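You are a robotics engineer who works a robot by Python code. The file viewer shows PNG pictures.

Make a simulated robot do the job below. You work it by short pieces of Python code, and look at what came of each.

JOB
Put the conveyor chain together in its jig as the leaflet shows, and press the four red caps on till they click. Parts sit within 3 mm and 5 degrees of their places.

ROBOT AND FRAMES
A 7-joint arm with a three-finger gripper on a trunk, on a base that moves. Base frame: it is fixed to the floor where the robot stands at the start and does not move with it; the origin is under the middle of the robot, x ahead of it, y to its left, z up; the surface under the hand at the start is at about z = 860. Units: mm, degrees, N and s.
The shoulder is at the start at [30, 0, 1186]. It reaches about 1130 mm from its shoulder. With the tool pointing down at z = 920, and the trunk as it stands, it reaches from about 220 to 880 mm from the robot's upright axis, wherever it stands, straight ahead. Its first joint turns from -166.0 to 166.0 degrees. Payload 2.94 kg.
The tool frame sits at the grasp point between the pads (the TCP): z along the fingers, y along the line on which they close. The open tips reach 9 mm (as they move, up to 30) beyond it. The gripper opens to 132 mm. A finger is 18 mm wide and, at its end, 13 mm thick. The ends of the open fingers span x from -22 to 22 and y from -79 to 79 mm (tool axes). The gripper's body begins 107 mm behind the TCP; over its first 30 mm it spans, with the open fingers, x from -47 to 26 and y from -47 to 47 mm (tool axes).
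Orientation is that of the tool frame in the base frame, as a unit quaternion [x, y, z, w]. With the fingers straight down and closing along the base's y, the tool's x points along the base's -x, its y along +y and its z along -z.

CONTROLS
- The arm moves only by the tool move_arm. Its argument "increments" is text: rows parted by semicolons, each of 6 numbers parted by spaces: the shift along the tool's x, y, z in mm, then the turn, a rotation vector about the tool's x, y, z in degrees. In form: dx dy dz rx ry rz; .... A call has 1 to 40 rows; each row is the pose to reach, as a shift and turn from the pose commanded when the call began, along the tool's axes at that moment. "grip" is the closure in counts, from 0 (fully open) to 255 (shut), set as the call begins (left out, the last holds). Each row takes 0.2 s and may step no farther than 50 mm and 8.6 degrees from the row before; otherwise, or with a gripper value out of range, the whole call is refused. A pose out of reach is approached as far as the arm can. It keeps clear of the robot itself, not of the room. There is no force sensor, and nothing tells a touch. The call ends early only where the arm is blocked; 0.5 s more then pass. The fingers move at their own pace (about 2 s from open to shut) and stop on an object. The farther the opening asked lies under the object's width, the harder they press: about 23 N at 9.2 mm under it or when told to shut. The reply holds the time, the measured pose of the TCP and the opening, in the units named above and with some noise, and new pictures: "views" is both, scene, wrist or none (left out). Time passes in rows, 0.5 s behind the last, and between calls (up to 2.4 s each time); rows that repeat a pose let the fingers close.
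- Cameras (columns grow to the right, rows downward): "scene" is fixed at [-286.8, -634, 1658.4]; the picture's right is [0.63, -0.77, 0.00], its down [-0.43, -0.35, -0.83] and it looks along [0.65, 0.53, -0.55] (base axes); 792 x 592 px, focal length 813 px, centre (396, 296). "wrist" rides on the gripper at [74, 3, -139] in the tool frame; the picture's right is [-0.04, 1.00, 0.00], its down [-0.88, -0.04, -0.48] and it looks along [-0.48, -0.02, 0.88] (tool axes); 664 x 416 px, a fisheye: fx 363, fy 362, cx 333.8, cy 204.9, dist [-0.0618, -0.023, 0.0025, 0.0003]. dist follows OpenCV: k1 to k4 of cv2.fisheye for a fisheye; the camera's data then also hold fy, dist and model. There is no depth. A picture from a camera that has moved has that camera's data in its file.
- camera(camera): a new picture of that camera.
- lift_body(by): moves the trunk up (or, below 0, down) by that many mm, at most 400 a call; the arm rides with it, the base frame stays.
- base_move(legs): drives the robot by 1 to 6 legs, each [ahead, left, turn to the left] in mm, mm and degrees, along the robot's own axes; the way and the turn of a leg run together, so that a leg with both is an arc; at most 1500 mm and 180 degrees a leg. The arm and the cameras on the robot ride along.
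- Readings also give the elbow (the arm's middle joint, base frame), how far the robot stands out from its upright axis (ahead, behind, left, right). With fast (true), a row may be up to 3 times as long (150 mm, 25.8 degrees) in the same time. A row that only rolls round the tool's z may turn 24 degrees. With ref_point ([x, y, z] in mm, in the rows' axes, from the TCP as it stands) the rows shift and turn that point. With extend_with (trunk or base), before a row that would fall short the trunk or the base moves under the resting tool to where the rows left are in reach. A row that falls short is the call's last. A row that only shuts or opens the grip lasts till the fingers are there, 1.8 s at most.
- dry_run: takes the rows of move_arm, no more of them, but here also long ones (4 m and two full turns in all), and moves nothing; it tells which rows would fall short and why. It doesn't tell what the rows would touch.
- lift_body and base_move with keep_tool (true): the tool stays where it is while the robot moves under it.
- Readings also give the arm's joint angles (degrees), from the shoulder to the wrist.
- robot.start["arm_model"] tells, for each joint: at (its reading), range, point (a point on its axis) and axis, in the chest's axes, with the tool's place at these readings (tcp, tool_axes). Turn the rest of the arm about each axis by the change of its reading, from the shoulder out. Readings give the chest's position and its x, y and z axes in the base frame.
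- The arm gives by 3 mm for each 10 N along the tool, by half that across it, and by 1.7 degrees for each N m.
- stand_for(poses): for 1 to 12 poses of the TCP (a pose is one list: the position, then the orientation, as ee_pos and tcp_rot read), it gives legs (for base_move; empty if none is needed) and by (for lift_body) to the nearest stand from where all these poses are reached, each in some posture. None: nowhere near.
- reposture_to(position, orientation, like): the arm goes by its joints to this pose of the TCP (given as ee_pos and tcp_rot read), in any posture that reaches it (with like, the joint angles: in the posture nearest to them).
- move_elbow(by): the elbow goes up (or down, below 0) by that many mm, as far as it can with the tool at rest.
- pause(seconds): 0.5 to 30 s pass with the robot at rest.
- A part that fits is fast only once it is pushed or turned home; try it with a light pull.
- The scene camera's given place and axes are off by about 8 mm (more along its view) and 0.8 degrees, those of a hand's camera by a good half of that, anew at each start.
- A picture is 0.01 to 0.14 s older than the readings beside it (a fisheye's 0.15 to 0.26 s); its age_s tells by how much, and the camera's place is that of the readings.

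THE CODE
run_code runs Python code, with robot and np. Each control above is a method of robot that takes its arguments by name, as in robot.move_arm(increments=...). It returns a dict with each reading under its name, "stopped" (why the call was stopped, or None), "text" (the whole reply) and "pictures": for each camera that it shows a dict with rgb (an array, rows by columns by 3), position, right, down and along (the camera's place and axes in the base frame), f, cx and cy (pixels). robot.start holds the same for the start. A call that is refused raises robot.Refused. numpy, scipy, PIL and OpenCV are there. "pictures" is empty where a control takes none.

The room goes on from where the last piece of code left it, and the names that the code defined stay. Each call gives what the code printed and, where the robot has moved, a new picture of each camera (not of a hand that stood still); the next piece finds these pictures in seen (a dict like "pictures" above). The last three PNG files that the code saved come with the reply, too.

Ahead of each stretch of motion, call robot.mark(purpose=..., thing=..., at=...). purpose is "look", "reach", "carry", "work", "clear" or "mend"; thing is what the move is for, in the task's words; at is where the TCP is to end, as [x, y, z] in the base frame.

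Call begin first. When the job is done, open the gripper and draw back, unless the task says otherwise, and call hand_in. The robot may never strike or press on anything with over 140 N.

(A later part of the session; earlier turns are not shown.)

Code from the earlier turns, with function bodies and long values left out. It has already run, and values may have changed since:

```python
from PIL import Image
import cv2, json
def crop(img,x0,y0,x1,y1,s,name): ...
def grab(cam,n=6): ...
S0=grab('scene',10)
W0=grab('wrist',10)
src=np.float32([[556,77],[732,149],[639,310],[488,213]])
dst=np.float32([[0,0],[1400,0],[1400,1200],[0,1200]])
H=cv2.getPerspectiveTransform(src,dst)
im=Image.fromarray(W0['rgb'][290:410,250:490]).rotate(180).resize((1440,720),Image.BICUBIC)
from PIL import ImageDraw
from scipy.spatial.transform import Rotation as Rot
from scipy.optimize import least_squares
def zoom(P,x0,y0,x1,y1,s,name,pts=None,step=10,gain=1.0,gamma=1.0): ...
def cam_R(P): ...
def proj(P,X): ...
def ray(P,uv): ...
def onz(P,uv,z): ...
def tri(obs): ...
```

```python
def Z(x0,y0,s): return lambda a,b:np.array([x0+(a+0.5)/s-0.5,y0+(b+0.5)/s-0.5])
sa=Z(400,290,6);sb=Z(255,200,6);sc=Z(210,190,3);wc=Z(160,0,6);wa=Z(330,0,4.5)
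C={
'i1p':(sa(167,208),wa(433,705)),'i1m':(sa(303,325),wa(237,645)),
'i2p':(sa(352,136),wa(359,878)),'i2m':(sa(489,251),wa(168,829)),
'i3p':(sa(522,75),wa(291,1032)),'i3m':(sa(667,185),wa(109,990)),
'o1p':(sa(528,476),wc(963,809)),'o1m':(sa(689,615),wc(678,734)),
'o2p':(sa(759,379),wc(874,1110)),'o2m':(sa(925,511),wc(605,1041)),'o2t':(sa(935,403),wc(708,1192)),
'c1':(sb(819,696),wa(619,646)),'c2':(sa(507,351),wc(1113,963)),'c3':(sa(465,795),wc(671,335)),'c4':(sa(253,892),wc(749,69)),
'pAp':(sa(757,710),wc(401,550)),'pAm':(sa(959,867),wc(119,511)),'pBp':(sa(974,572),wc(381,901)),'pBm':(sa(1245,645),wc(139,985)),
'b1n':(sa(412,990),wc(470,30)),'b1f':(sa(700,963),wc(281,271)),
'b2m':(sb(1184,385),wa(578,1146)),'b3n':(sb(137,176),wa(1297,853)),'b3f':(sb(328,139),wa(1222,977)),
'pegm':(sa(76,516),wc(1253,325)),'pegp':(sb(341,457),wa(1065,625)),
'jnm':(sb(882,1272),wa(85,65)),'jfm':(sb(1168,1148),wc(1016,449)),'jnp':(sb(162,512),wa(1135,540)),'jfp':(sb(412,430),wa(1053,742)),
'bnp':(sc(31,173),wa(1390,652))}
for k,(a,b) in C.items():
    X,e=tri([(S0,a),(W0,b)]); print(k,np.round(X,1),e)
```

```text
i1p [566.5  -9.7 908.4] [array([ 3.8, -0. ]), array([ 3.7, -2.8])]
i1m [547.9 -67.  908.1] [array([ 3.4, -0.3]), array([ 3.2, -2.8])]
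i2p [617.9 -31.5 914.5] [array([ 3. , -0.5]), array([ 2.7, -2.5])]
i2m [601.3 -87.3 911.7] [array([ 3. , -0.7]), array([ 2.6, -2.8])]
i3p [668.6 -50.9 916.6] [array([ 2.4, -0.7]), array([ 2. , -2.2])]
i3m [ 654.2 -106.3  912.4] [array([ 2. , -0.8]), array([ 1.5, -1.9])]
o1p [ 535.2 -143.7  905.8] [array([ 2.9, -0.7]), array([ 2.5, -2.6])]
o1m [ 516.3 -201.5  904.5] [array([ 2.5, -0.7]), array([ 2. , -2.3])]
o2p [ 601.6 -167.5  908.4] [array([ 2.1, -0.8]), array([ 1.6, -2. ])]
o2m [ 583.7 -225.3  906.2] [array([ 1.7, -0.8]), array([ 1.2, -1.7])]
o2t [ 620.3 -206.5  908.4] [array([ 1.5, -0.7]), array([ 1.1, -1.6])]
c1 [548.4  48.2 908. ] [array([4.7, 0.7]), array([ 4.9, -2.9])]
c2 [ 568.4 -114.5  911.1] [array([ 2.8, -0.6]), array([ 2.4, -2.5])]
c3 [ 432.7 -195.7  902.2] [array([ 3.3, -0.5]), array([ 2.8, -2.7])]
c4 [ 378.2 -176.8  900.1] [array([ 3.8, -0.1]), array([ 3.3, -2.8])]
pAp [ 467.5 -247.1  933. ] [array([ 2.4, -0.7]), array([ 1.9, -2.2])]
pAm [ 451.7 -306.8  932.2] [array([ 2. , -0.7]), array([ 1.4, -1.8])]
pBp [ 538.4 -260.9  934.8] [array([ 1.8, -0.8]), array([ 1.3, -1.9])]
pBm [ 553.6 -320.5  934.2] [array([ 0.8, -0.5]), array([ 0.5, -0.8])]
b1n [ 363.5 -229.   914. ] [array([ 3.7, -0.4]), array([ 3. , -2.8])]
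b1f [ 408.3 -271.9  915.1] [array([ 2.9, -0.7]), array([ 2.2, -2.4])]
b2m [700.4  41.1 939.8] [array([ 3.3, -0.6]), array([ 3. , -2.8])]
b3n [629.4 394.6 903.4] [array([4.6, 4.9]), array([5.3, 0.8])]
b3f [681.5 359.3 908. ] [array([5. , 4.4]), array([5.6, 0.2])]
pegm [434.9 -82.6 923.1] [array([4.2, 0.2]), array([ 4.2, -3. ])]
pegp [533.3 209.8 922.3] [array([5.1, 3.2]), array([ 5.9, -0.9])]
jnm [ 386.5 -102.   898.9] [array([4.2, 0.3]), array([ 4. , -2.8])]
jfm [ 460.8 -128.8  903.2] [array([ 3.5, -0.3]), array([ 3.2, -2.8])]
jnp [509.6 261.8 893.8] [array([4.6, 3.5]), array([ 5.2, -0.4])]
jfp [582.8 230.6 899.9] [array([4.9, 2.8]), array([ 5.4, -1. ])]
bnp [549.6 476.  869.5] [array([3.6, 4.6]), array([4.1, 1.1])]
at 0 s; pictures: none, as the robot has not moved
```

```python
def adj(P,d):
    Q=dict(P); R=cam_R(P); R2=R@Rot.from_rotvec(np.radians(d[3:6])).as_matrix()
    Q['position']=P['position']+R@d[:3]; Q['right'],Q['down'],Q['along']=R2.T; return Q
grp={}
for k in C:
    grp[k]={'i':'i','o':'o','c':'c','j':'j'}.get(k[0], 'peg' if k.startswith('peg') else 'p' if k[0]=='p' else 'board' if k=='bnp' else 'b')
G=sorted(set(grp.values())); K=list(C)
X0={k:tri([(S0,C[k][0]),(W0,C[k][1])])[0] for k in K}
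pairs=[('i1p','i1m'),('i2p','i2m'),('i3p','i3m'),('o1p','o1m'),('o2p','o2m'),('pAp','pAm'),('pBp','pBm'),('b1n','b1f'),('b3n','b3f')]
def unpack(x):
    zs=dict(zip(G,x[13:13+len(G)])); xy=x[13+len(G):].reshape(-1,2)
    return x[:6],x[6:12],x[12],zs,{k:np.array([*xy[i],zs[grp[k]]]) for i,k in enumerate(K)}
def res(x):
    ds,dw,pit,zs,X=unpack(x); s=adj(S0,ds); w=adj(W0,dw); r=[]
    for k in K: r+=list((proj(s,X[k])-C[k][0])/0.4)+list((proj(w,X[k])-C[k][1])/0.4)
    for a,b in pairs: r.append((np.linalg.norm(X[a]-X[b])-pit)/0.1)
    r.append((np.linalg.norm(X['pegm']-X['pegp'])-5*pit)/0.1)
    r+=list(ds/[4,4,8,.46,.46,.46])+list(dw/[2.5,2.5,4,.27,.27,.27])
    return np.array(r)
x0=np.r_[np.zeros(12),62,[900]*len(G),np.array([X0[k][:2] for k in K]).ravel()]
o=least_squares(res,x0,loss='soft_l1'); ds,dw,pit,zs,X=unpack(o.x)
print(np.round(ds,2),np.round(dw,2),pit,{k:round(v,1) for k,v in zs.items()},o.cost)
s=adj(S0,ds);w=adj(W0,dw)
for k in K: print(k,np.round(X[k],1),np.round(proj(s,X[k])-C[k][0],1),np.round(proj(w,X[k])-C[k][1],1))
zoom(S0,390,30,550,235,7,'a.png')
```

```text
[ 1.73  1.52  1.   -0.4   0.38  0.19] [ 0.63  0.03 -1.57 -0.13  0.35  0.12] 63.11696946031432 {'b': np.float64(901.1), 'board': np.float64(869.8), 'c': np.float64(886.7), 'i': np.float64(885.1), 'j': np.float64(885.5), 'o': np.float64(885.2), 'p': np.float64(917.4), 'peg': np.float64(908.1)} 13.673306243957647
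i1p [580.6  -4.4 885.1] [-0.3 -0.2] [-0.2  0.1]
i1m [560.6 -64.2 885.1] [-0.1  0.2] [-0.   0.1]
i2p [638.7 -24.4 885.1] [-0.3  0.3] [-0.1  0.3]
i2m [618.9 -84.4 885.1] [0.4 0.1] [ 0.2 -0.1]
i3p [694.3 -43.9 885.1] [-0.1 -0.1] [-0.   0.1]
i3m [ 675.  -104.   885.1] [-0.1 -0.3] [-0.3 -0.1]
o1p [ 545.6 -144.7  885.2] [ 0.1 -0. ] [-0.1 -0.1]
o1m [ 525.1 -204.4  885.2] [-0.   0.1] [0.2 0.1]
o2p [ 616.2 -169.   885.2] [ 0.1 -0.1] [-0.1 -0.2]
o2m [ 596.  -228.8  885.2] [-0.  -0.1] [ 0.1 -0. ]
o2t [ 635.6 -209.3  885.2] [ 0.1 -0. ] [ 0.1 -0. ]
c1 [560.9  54.7 886.7] [ 0.1 -0. ] [ 0.1 -0.1]
c2 [ 582.5 -113.5  886.7] [0.  0.4] [0.1 0.1]
c3 [ 437.3 -198.7  886.7] [ 0.  -0.1] [ 0.  -0.1]
c4 [ 381.  -179.4  886.7] [ 0.  -0.1] [-0.  -0.1]
pAp [ 472.9 -251.7  917.4] [-0.  0.] [-0.1  0. ]
pAm [ 456.2 -312.6  917.4] [-0.1  0.2] [0.1 0.2]
pBp [ 547.1 -265.9  917.4] [ 0.1 -0.3] [ 0.  -0.2]
pBm [ 562.1 -327.2  917.4] [-0.3  0.1] [-0.3  0.3]
b1n [ 365.7 -232.9  901.1] [0.4 0. ] [ 0.1 -0. ]
b1f [ 411.3 -276.6  901.1] [0.1 0. ] [ 0.2 -0.2]
b2m [737.   58.4 901.1] [ 0.2 -0.1] [ 0.1 -0.1]
b3n [631.4 389.8 901.1] [0.5 0.1] [0.5 0. ]
b3f [687.2 360.2 901.1] [0.3 0. ] [ 0.7 -0.2]
pegm [440.  -82.7 908.1] [ 0.  -0.1] [-0.1 -0.1]
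pegp [541.8 215.9 908.1] [-0.2  0.6] [0.1 0.5]
jnm [ 389.8 -102.9  885.5] [-0.1 -0.2] [-0.1 -0. ]
jfm [ 467.3 -129.6  885.5] [-0.1  0.2] [0.  0.1]
jnp [514.5 263.  885.5] [-0.2 -0.1] [-0.2  0. ]
jfp [592.5 237.  885.5] [-0.2 -0.1] [-0.2  0. ]
bnp [550.  467.3 869.8] [-0.1 -0.2] [-0.3 -0. ]
at 0 s; pictures: a.png
```

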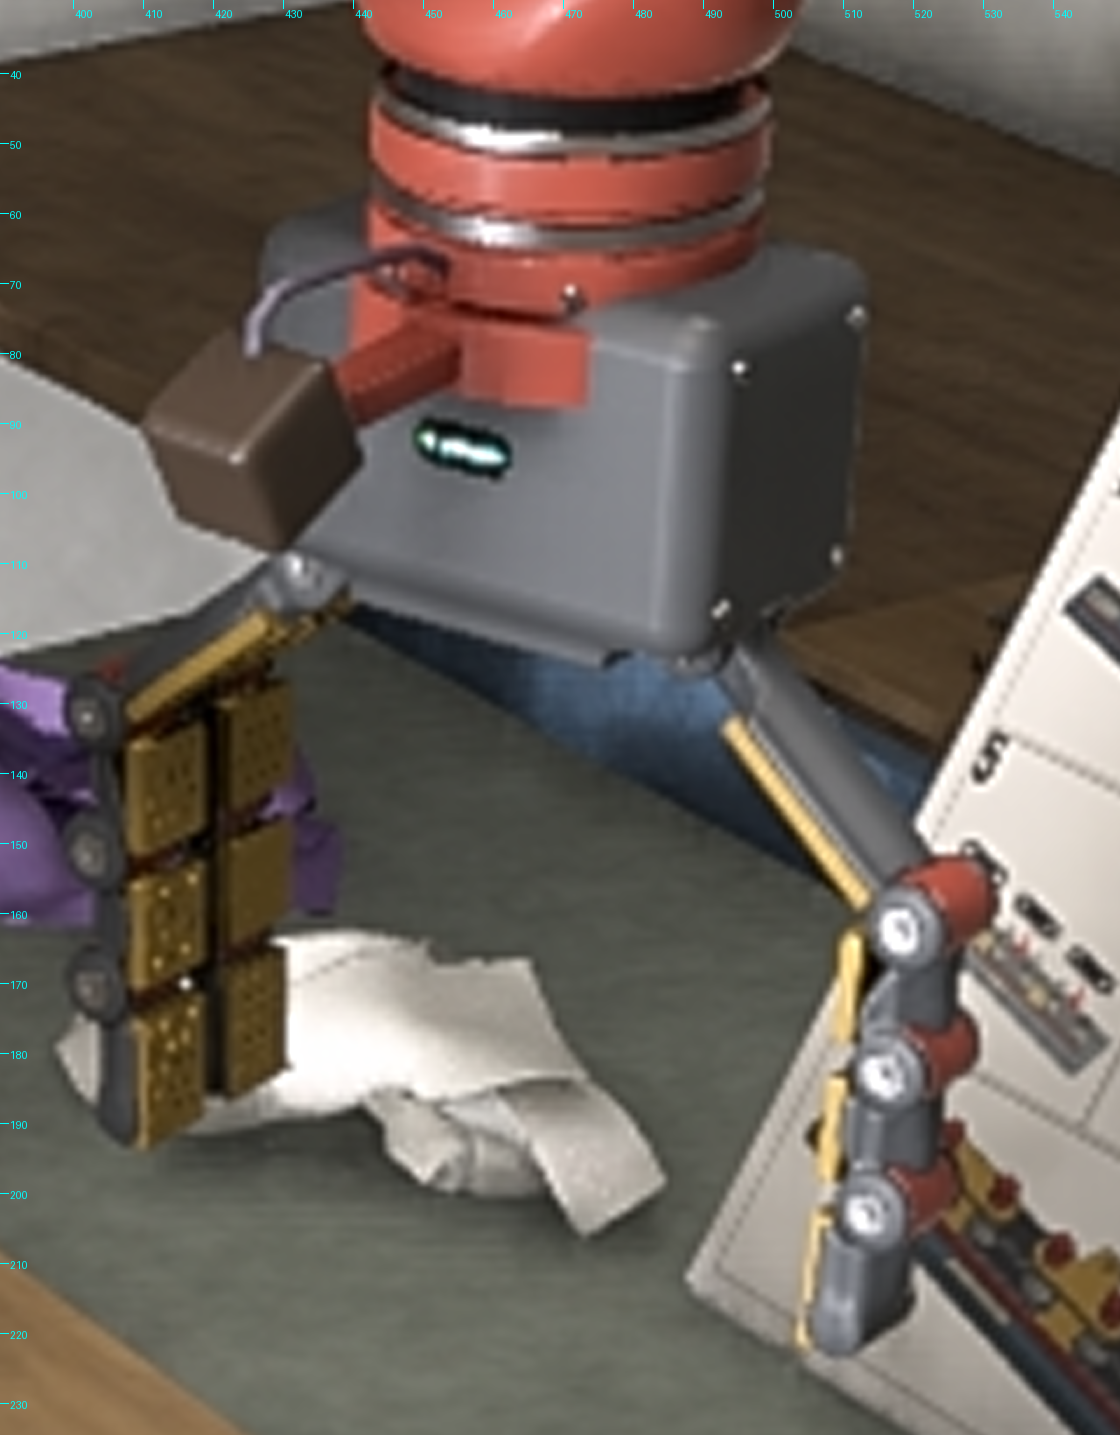

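```python
Sc=adj(S0,ds); Wc=adj(W0,dw)
def height(P,uv,xy):
    o=least_squares(lambda z:proj(P,np.r_[xy,z])-uv,[880.]); return round(o.x[0],1),np.round(o.fun,1)
def mmpp(P,X): return np.dot(X-P['position'],P['along'])/P['f']
print('pin base',height(Sc,sa(745,842),X['pAp'][:2]),height(Sc,sa(941,1006),X['pAm'][:2]),'dia',50/6*mmpp(Sc,X['pAp']))
print('bush base',height(Sc,sa(410,1068),X['b1n'][:2]),'shoulder',height(Sc,sa(412,1008),X['b1n'][:2]),'dia',100/6*mmpp(Sc,X['b1n']),'top dia',80/6*mmpp(Sc,X['b1n']),'bore',56/6*mmpp(Sc,X['b1n']))
print('cap base',height(Sc,sa(465,833),X['c3'][:2]),'dia',88/6*mmpp(Sc,X['c3']))
print('peg base',height(Sc,sa(75,566),X['pegm'][:2]))
print('jig base',height(Sc,sb(882,1303),X['jnm'][:2]))
print('holes',68/6*mmpp(Sc,X['i1m']),50/6*mmpp(Sc,X['o1m']))
for n,uv,b in [('r1',(894,545),(893,593)),('r2',(689,368),(689,415)),('r3',(881,306),(881,352)),('r4',(485,307),(485,355)),('r5',(650,192),(650,237)),('r6',(724,91),(724,137))]:
    B=onz(Sc,sb(*b),871); print(n,np.round(B,1),height(Sc,sb(*uv),B[:2]),'dia',84/6*mmpp(Sc,B))
print('board corners',[np.round(onz(Sc,sc(*p),870),0) for p in [(31,173),(512,37),(1386,688),(778,1002)]])
# fingers
sg=Z(390,30,7)
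T=np.array(robot.start['ee_pos']);Rt=Rot.from_quat(robot.start['tcp_rot']).as_matrix()
for n,a,b in [('f1 outer',sg(145,1148),wa(672,648)),('f2 outer',sg(288,1070),wa(612,1020)),('thumb',sg(805,1348),wc(172,1088))]:
    Xf,e=tri([(Sc,a),(Wc,b)]); print(n,np.round((Xf-T)@Rt,1),e)
def ortho(P,z,c,ang,wx,wy,s,name=None):
    u=np.array([np.cos(np.radians(ang)),np.sin(np.radians(ang)),0]); v=np.array([-u[1],u[0],0])
    a,b=np.meshgrid(np.arange(-wx,wx,1/s),np.arange(-wy,wy,1/s))
    Xg=np.array([c[0],c[1],z])-a[...,None]*u+b[...,None]*v
    uv=proj(P,Xg).astype(np.float32)
    im=Image.fromarray(cv2.remap(P['rgb'],uv[...,0],uv[...,1],cv2.INTER_CUBIC)); d=ImageDraw.Draw(im)
    for k in range(-int(wx//10)*10,int(wx),10): d.line([(k+wx)*s,0,(k+wx)*s,8],fill=(0,255,255)); d.text(((k+wx)*s+2,8),str(-k),fill=(0,255,255))
    for k in range(-int(wy//10)*10,int(wy),10): d.line([0,(k+wy)*s,8,(k+wy)*s],fill=(0,255,255)); d.text((10,(k+wy)*s-4),str(k),fill=(0,255,255))
    if name: im.save(name)
    return im
Jc=(X['pegm']+X['pegp'])/2; Ja=np.degrees(np.arctan2(*(X['pegp']-X['pegm'])[[1,0]])); print(Jc,Ja)
a=ortho(Wc,888,Jc,Ja,200,55,3.6); b=ortho(Sc,888,Jc,Ja,200,55,3.6)
im=Image.new('RGB',(a.width,a.height*2)); im.paste(a,(0,0)); im.paste(b,(0,a.height)); im.save('a.png')
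ortho(Wc,885,(580,-130),Ja,230,130,3,'b.png');
```

```text
pin base (np.float64(877.2), array([-0.6, -0.1])) (np.float64(876.0), array([-0.6, -0.1])) dia 11.295152231545055
bush base (np.float64(877.6), array([-0.1, -0. ])) shoulder (np.float64(895.7), array([0.2, 0. ])) dia 21.55239078319239 top dia 17.241912626553912 bore 12.069338838587738
cap base (np.float64(874.8), array([-0.4, -0. ])) dia 20.26878729145509
peg base (np.float64(892.2), array([0.1, 0. ]))
jig base (np.float64(875.4), array([-0.1, -0. ]))
holes 17.762712952215683 12.077314234163937
r1 [631.3  84.7 871. ] (np.float64(887.6), array([-0.1, -0. ])) dia 24.19962524904019
r2 [668.4 193.3 871. ] (np.float64(887.7), array([-0.2,  0. ])) dia 25.585846157859667
r3 [734.1 170.9 871. ] (np.float64(887.6), array([0., 0.])) dia 26.117593077082766
r4 [655.5 265.5 871. ] (np.float64(888.3), array([-0.4,  0. ])) dia 26.088440730363097
r5 [743.4 273.6 871. ] (np.float64(887.6), array([-0.2,  0. ])) dia 27.142067384962196
r6 [809.9 298.2 871. ] (np.float64(888.4), array([-0.1,  0. ])) dia 28.10329680421724
board corners [array([550., 466., 870.]), array([886., 348., 870.]), array([ 631., -401.,  870.]), array([ 295., -284.,  870.])]
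f1 outer [23.1 68.4  6.8] [array([-0.8, -0.2]), array([-2.,  1.])]
f2 outer [-21.8  68.4   8.2] [array([-0.4,  0. ]), array([-0.7,  0.5])]
thumb [ 10.1 -67.    7.9] [array([-0.2,  0.1]), array([-0.2,  0.4])]
[490.92110002  66.60118968 908.05076677] 71.17193260639266
at 0 s; pictures: a.png, b.png
```

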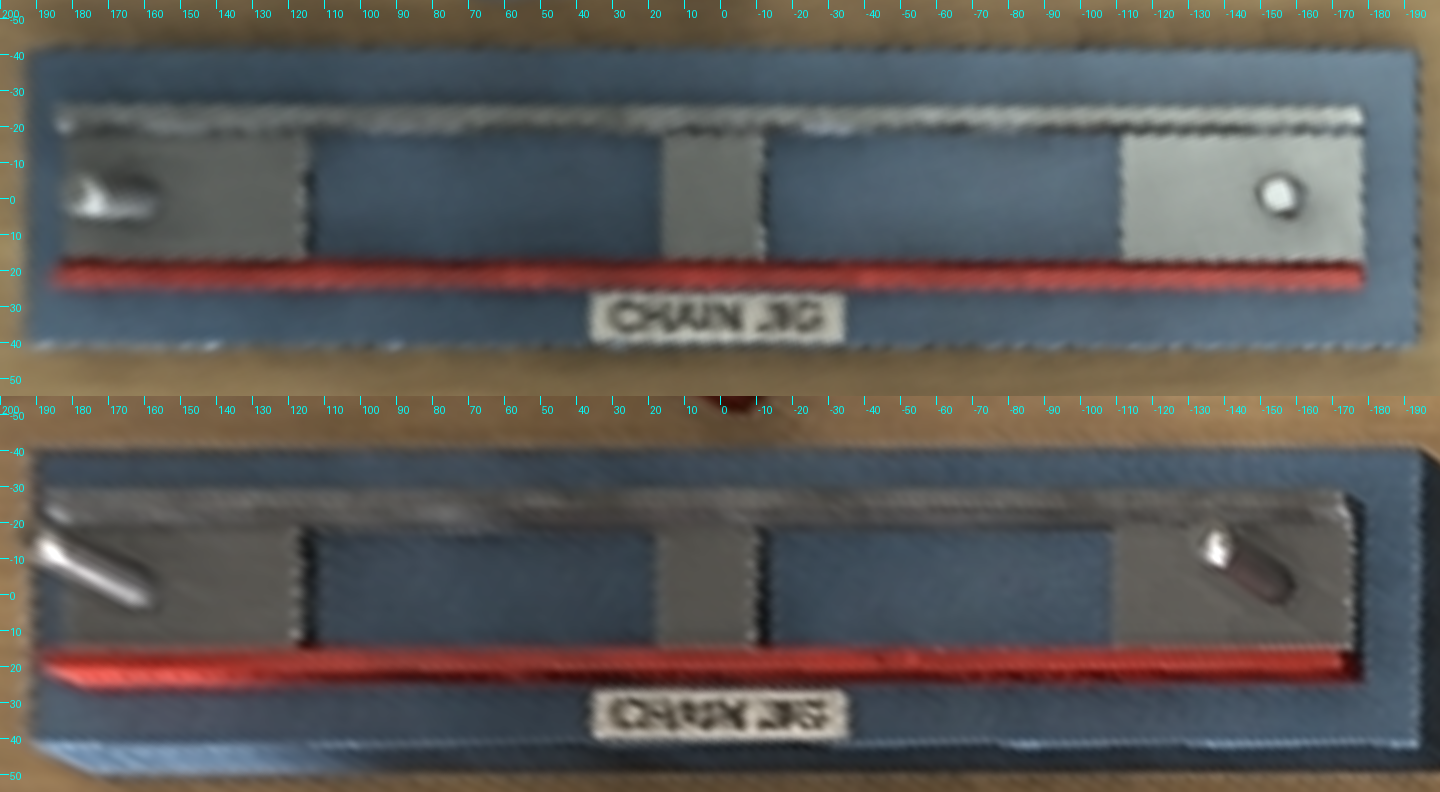

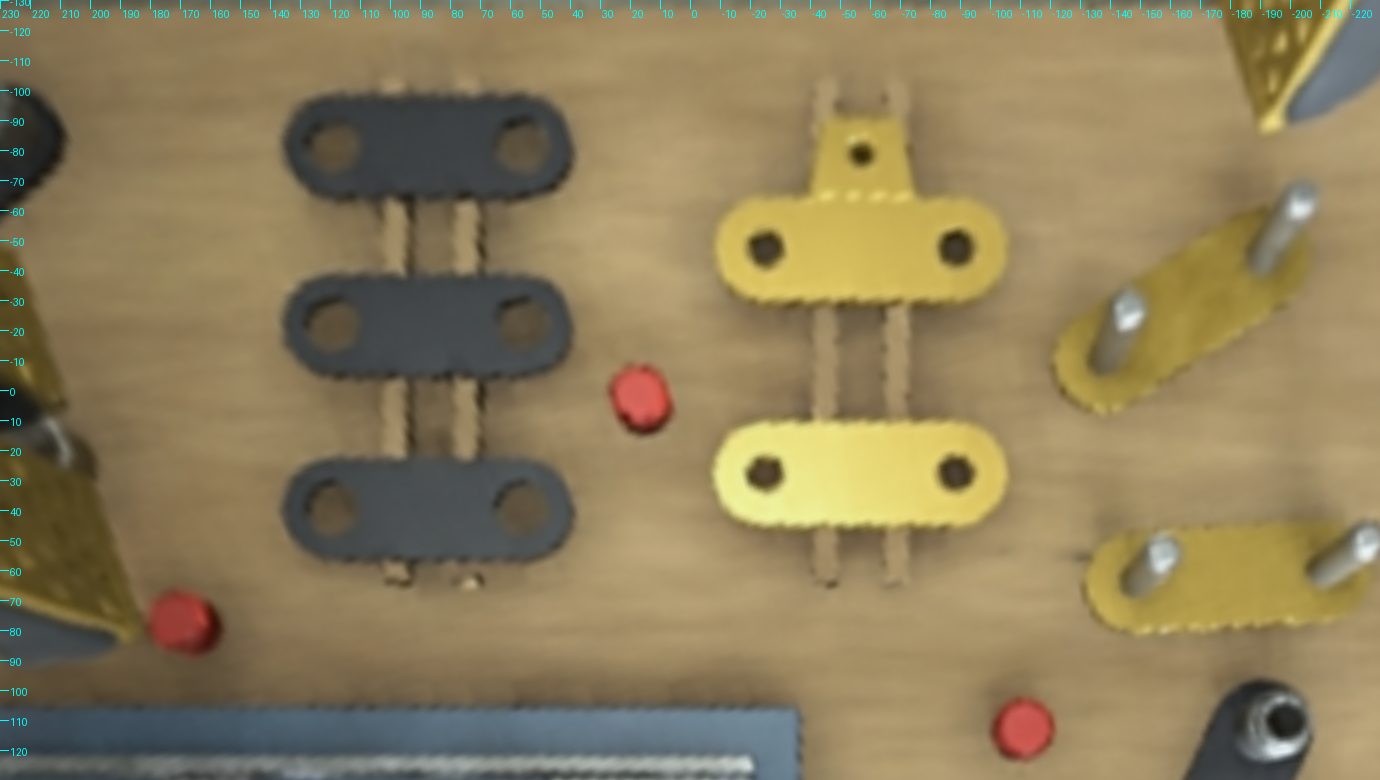

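```python
def Rdown(a):   # tool pointing down, tool y at angle a (deg) from base x
    y=np.array([np.cos(np.radians(a)),np.sin(np.radians(a)),0]); z=np.array([0,0,-1.]); return np.stack([np.cross(y,z),y,z],1)
cmdP=np.array(robot.start['ee_pos'],float); cmdR=Rot.from_quat(robot.start['tcp_rot']).as_matrix()
LOG=[]; last=robot.start
def send(poses,grip=None,views='none'):
    global cmdP,cmdR,last
    rows=[]
    for p,R in poses:
        d=cmdR.T@(np.asarray(p)-cmdP); rv=np.degrees(Rot.from_matrix(cmdR.T@R).as_rotvec()); rows.append(' '.join('%.3f'%v for v in np.r_[d,rv]))
    kw=dict(increments='; '.join(rows),views=views)
    if grip is not None: kw['grip']=int(grip)
    r=robot.move_arm(**kw); last=r
    cmdP=np.array(poses[-1][0],float); cmdR=np.array(poses[-1][1])
    Rm=Rot.from_quat(r['tcp_rot']).as_matrix()
    print('t',r['time'],'n',len(rows),'cmd',np.round(cmdP,1),'err',np.round(np.array(r['ee_pos'])-cmdP,1),'rot',np.round(np.degrees(Rot.from_matrix(Rm@cmdR.T).as_rotvec()),2),'gap',r['finger_gap'],'STOP '+str(r['stopped']) if r['stopped'] else '')
    LOG.append(dict(cmdP=cmdP.copy(),cmdR=cmdR.copy(),grip=grip,r={k:v for k,v in r.items() if k!='pictures'}))
    return r
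from scipy.special import comb
def path(ctrl,R1,vmax=42,wmax=7.5,nmin=2,rot_span=(0.0,1.0),P0=None,R0=None):
    P0=cmdP if P0 is None else P0; R0=cmdR if R0 is None else R0
    cp=np.array([P0]+[np.asarray(c,float) for c in ctrl]); n=len(cp)-1; t=np.linspace(0,1,400)
    B=sum(comb(n,i)*(t**i*(1-t)**(n-i))[:,None]*cp[i] for i in range(n+1))
    s=np.r_[0,np.cumsum(np.linalg.norm(np.diff(B,axis=0),axis=1))]; L=s[-1]
    s=s/L if L>1e-6 else t
    rv=Rot.from_matrix(R1@R0.T).as_rotvec()
    for N in range(nmin,41):
        u=np.arange(1,N+1)/N; e=0.75*(3*u**2-2*u**3)+0.25*u
        pts=np.stack([np.interp(e,s,B[:,k]) for k in range(3)],1)
        f=np.clip((e-rot_span[0])/(rot_span[1]-rot_span[0]),0,1)
        if np.linalg.norm(np.diff(np.vstack([P0,pts]),axis=0),axis=1).max()<=vmax and np.diff(np.r_[0,f]).max()*np.degrees(np.linalg.norm(rv))<=wmax: break
    return [(p,Rot.from_rotvec(rv*k).as_matrix()@R0) for p,k in zip(pts,f)]
VIEWS=[]
def look(tag,n=4):
    w=grab('wrist',n); s=grab('scene',n)
    v=dict(tag=tag,w=w,s=s,T=np.array(last['ee_pos'],float),R=Rot.from_quat(last['tcp_rot']).as_matrix(),gap=last['finger_gap'],cmdP=cmdP.copy(),cmdR=cmdR.copy()); VIEWS.append(v); return v
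VIEWS.append(dict(tag='start',w=W0,s=S0,T=cmdP.copy(),R=cmdR.copy(),gap=131.7,cmdP=cmdP.copy(),cmdR=cmdR.copy()))
A=(X['pAp']+X['pAm'])/2; aA=np.degrees(np.arctan2(*(X['pAp']-X['pAm'])[[1,0]]))
tgt=np.r_[A[:2],972]
robot.mark(purpose='reach',thing='first pin link',at=[float(A[0]),float(A[1]),922.])
r=send(path([tgt+[0,0,90],tgt],Rdown(aA)),grip=70)
print(r['text'])
v=look('hoverA')
print({k:x for k,x in v['w'].items() if k not in('rgb','r')})
zoom(v['w'],0,0,664,416,2.2,'a.png',pts=[proj(adj(v['w'],dw),X[k]) for k in X],step=50)
zoom(v['s'],440,200,680,500,4.5,'b.png');
```

```text
t 3.2 n 10 cmd [ 464.6 -282.2  972. ] err [-3.4 -1.7  1.5] rot [ 0.34 -0.05  0.25] gap 95.9 
time: 3.2
ee_pos: [461.2, -283.9, 973.5]
tcp_rot: [0.131, 0.991, 0.003, 0.0]
finger_gap: 95.9
joint angles: [33.4, 12.6, 28.5, 101.3, 0.4, 37.4, -18.6]
elbow: [218.5, -121.1, 1544.5]
joints allow a turn about the tool's z of: [190.0, -150.0]
trunk travel left (down, up): [-250.0, 290.0]
robot x, y, heading: [0.5, 0.2, -0.2]
stands out: [529.0, 270.0, 271.0, 352.0]
chest position: [3.8, -0.5, 1185.3]
chest axes: [[1.0, 0.0, -0.0037], [0.0, 1.0, 0.0011], [0.0037, -0.0011, 1.0]]
{'position': array([ 391.4, -259. , 1112.1]), 'right': array([0.3027, 0.9531, 0.0032]), 'down': array([ 0.8384, -0.2678,  0.4747]), 'along': array([ 0.4533, -0.1409, -0.8802]), 'f': 363.0, 'cx': 333.8, 'cy': 204.9, 'fy': 362.0, 'dist': array([-0.0618, -0.023 ,  0.0025,  0.0003]), 'model': 'fisheye', 'age_s': 0.192}
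at 3 s; pictures: scene, wrist, a.png, b.png
```

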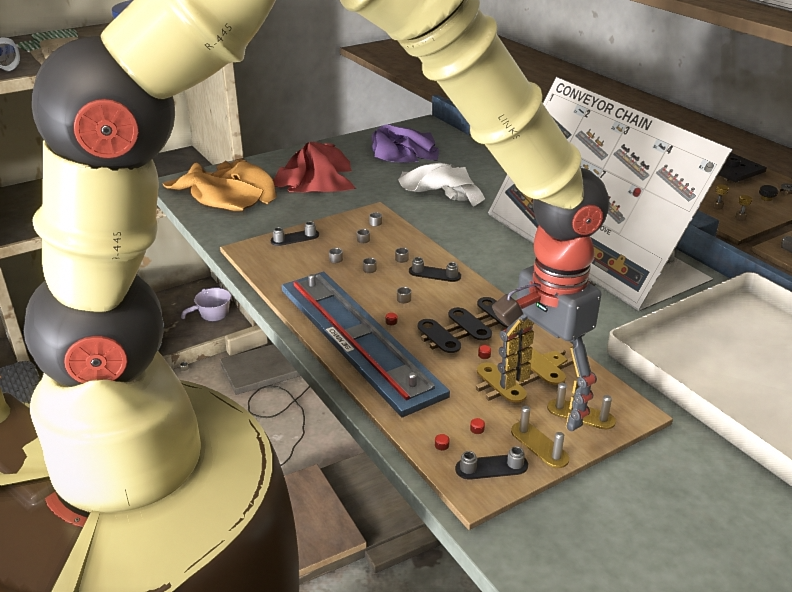

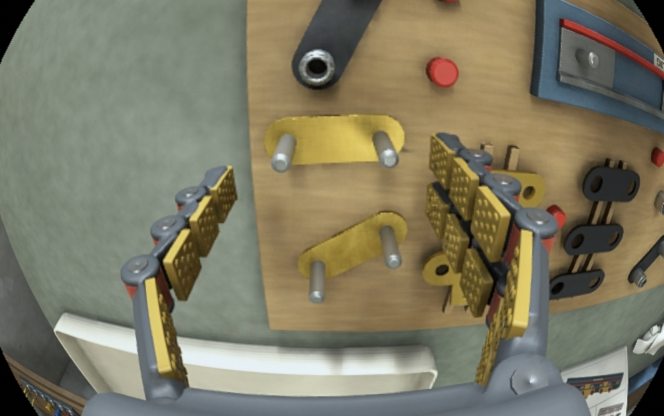

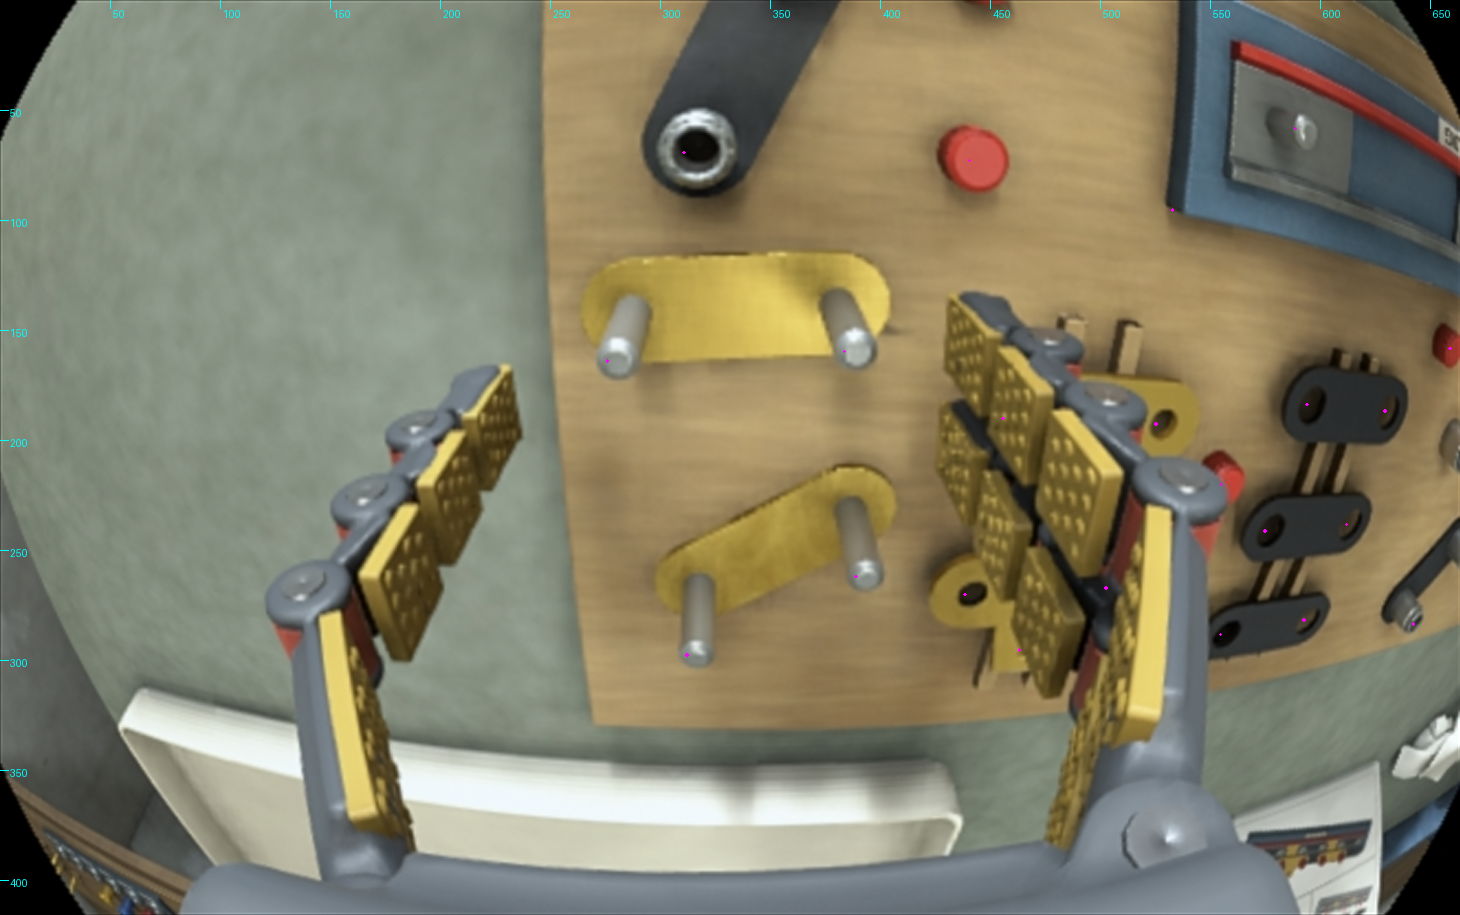

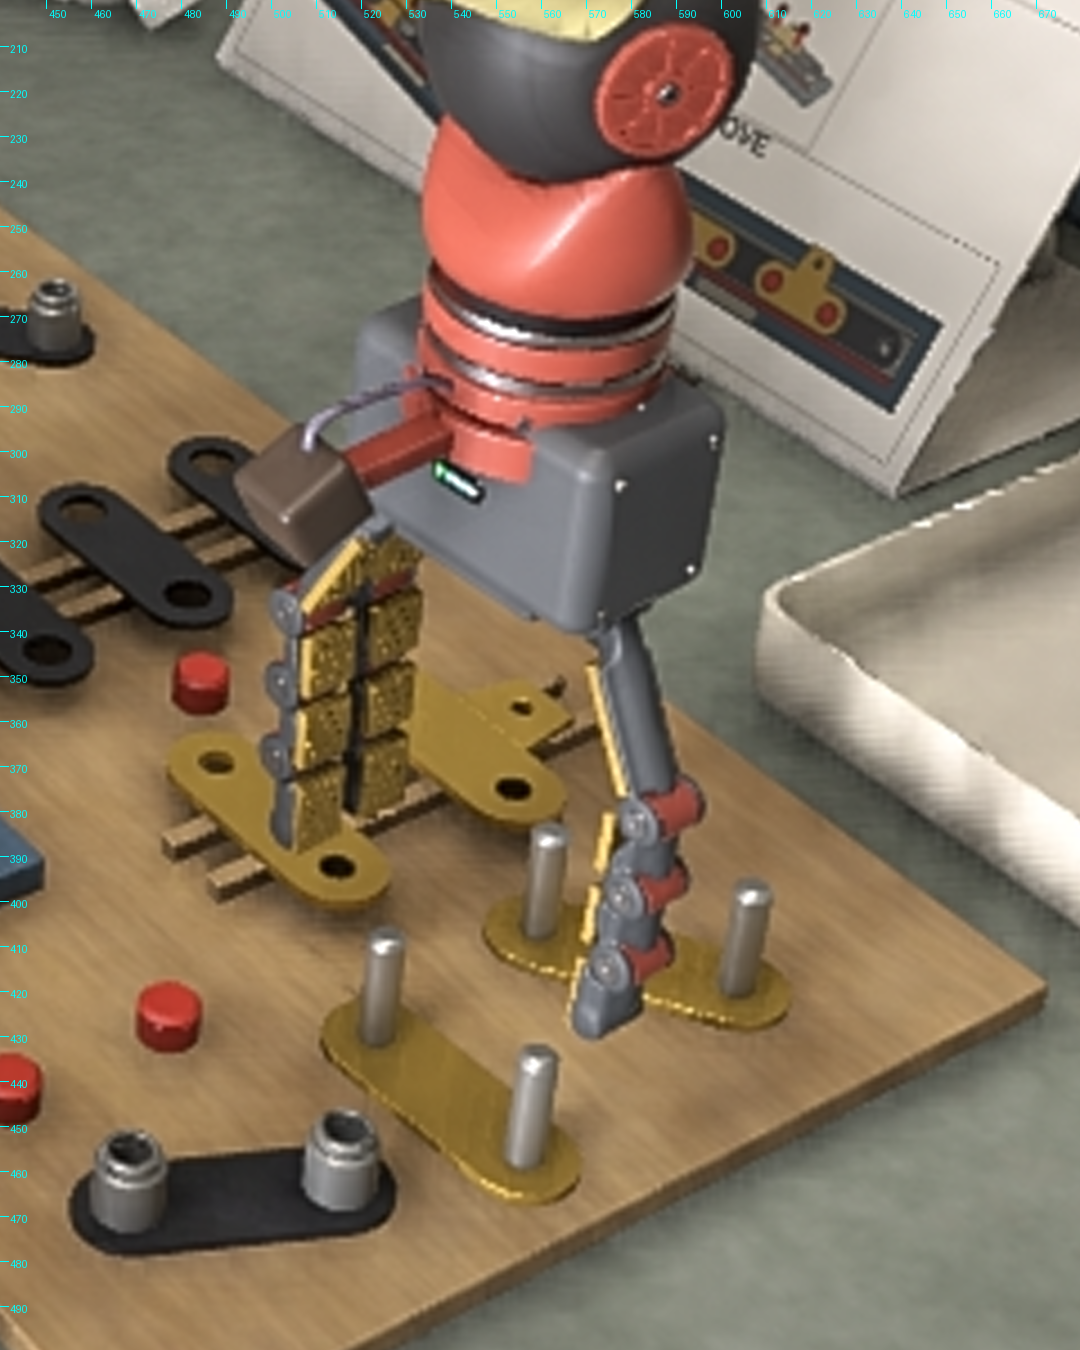

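```python
print({k:x for k,x in seen['wrist'].items() if k not in('rgb','r')})
for i in range(3):
    r=robot.camera(camera='wrist'); print(r['text'],{k:x for k,x in r['pictures']['wrist'].items() if k in('position','right','along','age_s')})
print({k:x for k,x in last['pictures'].items()})
d=np.abs(r['pictures']['wrist']['rgb'].astype(float)-v['w']['rgb']); print(d.mean())
print(cv2.phaseCorrelate(cv2.cvtColor(r['pictures']['wrist']['rgb'],cv2.COLOR_RGB2GRAY)[20:180,250:430].astype(np.float32),cv2.cvtColor(v['w']['rgb'],cv2.COLOR_RGB2GRAY)[20:180,250:430].astype(np.float32)))
for vv in VIEWS:
    Rw=cam_R(vv['w']); print((vv['w']['position']-vv['T'])@vv['R'],np.round(vv['R'].T@Rw,4))
print(robot.dry_run(increments='0 0 0 0 0 0'))
```

```text
{'position': array([ 391.4, -259. , 1112.1]), 'right': array([0.3027, 0.9531, 0.0032]), 'down': array([ 0.8384, -0.2678,  0.4747]), 'along': array([ 0.4533, -0.1409, -0.8802]), 'f': 363.0, 'cx': 333.8, 'cy': 204.9, 'fy': 362.0, 'dist': array([-0.0618, -0.023 ,  0.0025,  0.0003]), 'model': 'fisheye', 'age_s': 0.192}
taken {'position': array([ 391.4, -259. , 1112.1]), 'right': array([0.3027, 0.9531, 0.0032]), 'along': array([ 0.4533, -0.1409, -0.8802]), 'age_s': 0.192}
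taken {'position': array([ 391.4, -259. , 1112.1]), 'right': array([0.3027, 0.9531, 0.0032]), 'along': array([ 0.4533, -0.1409, -0.8802]), 'age_s': 0.192}
taken {'position': array([ 391.4, -259. , 1112.1]), 'right': array([0.3027, 0.9531, 0.0032]), 'along': array([ 0.4533, -0.1409, -0.8802]), 'age_s': 0.192}
{}
8.265267801977139
((0.016907270327436663, -0.004896301725594299), 0.9679339023431143)
[  74.07725212    4.1        -138.55212275] [[-0.0429 -0.8781 -0.4766]
 [ 0.9991 -0.0369 -0.0218]
 [ 0.0015 -0.4771  0.8789]]
[  73.98148173    6.73243049 -138.50424088] [[-0.0446 -0.8788 -0.475 ]
 [ 0.999  -0.038  -0.0236]
 [ 0.0027 -0.4756  0.8797]]
{'stopped': None, 'text': 'every row is in reach', 'every row is in reach': '', 'pictures': {}}
at 3 s; pictures: scene, wrist
```

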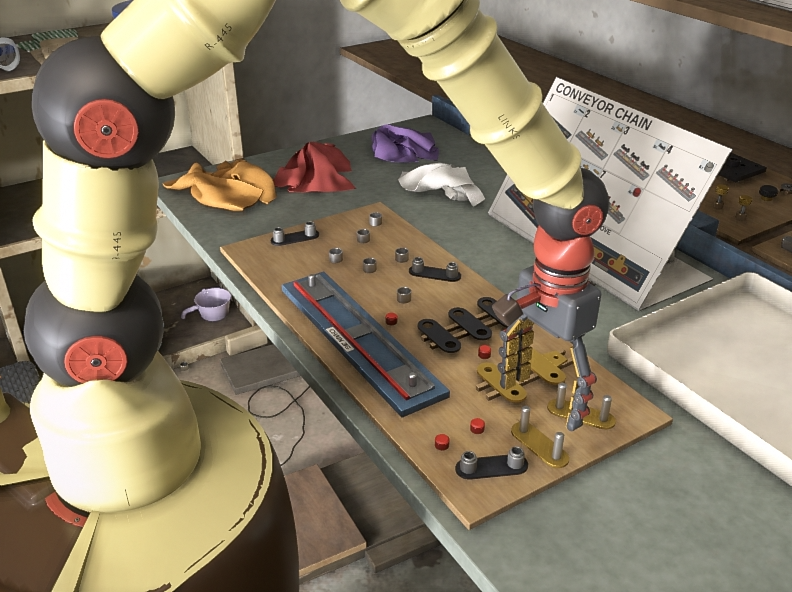

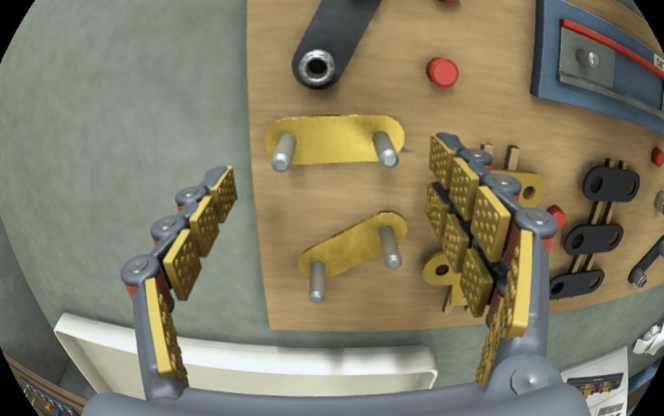

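```python
zoom(v['w'],255,35,475,185,6,'a.png')
zoom(v['w'],420,0,664,320,4,'b.png');
```

```text
at 3 s; pictures: a.png, b.png
```

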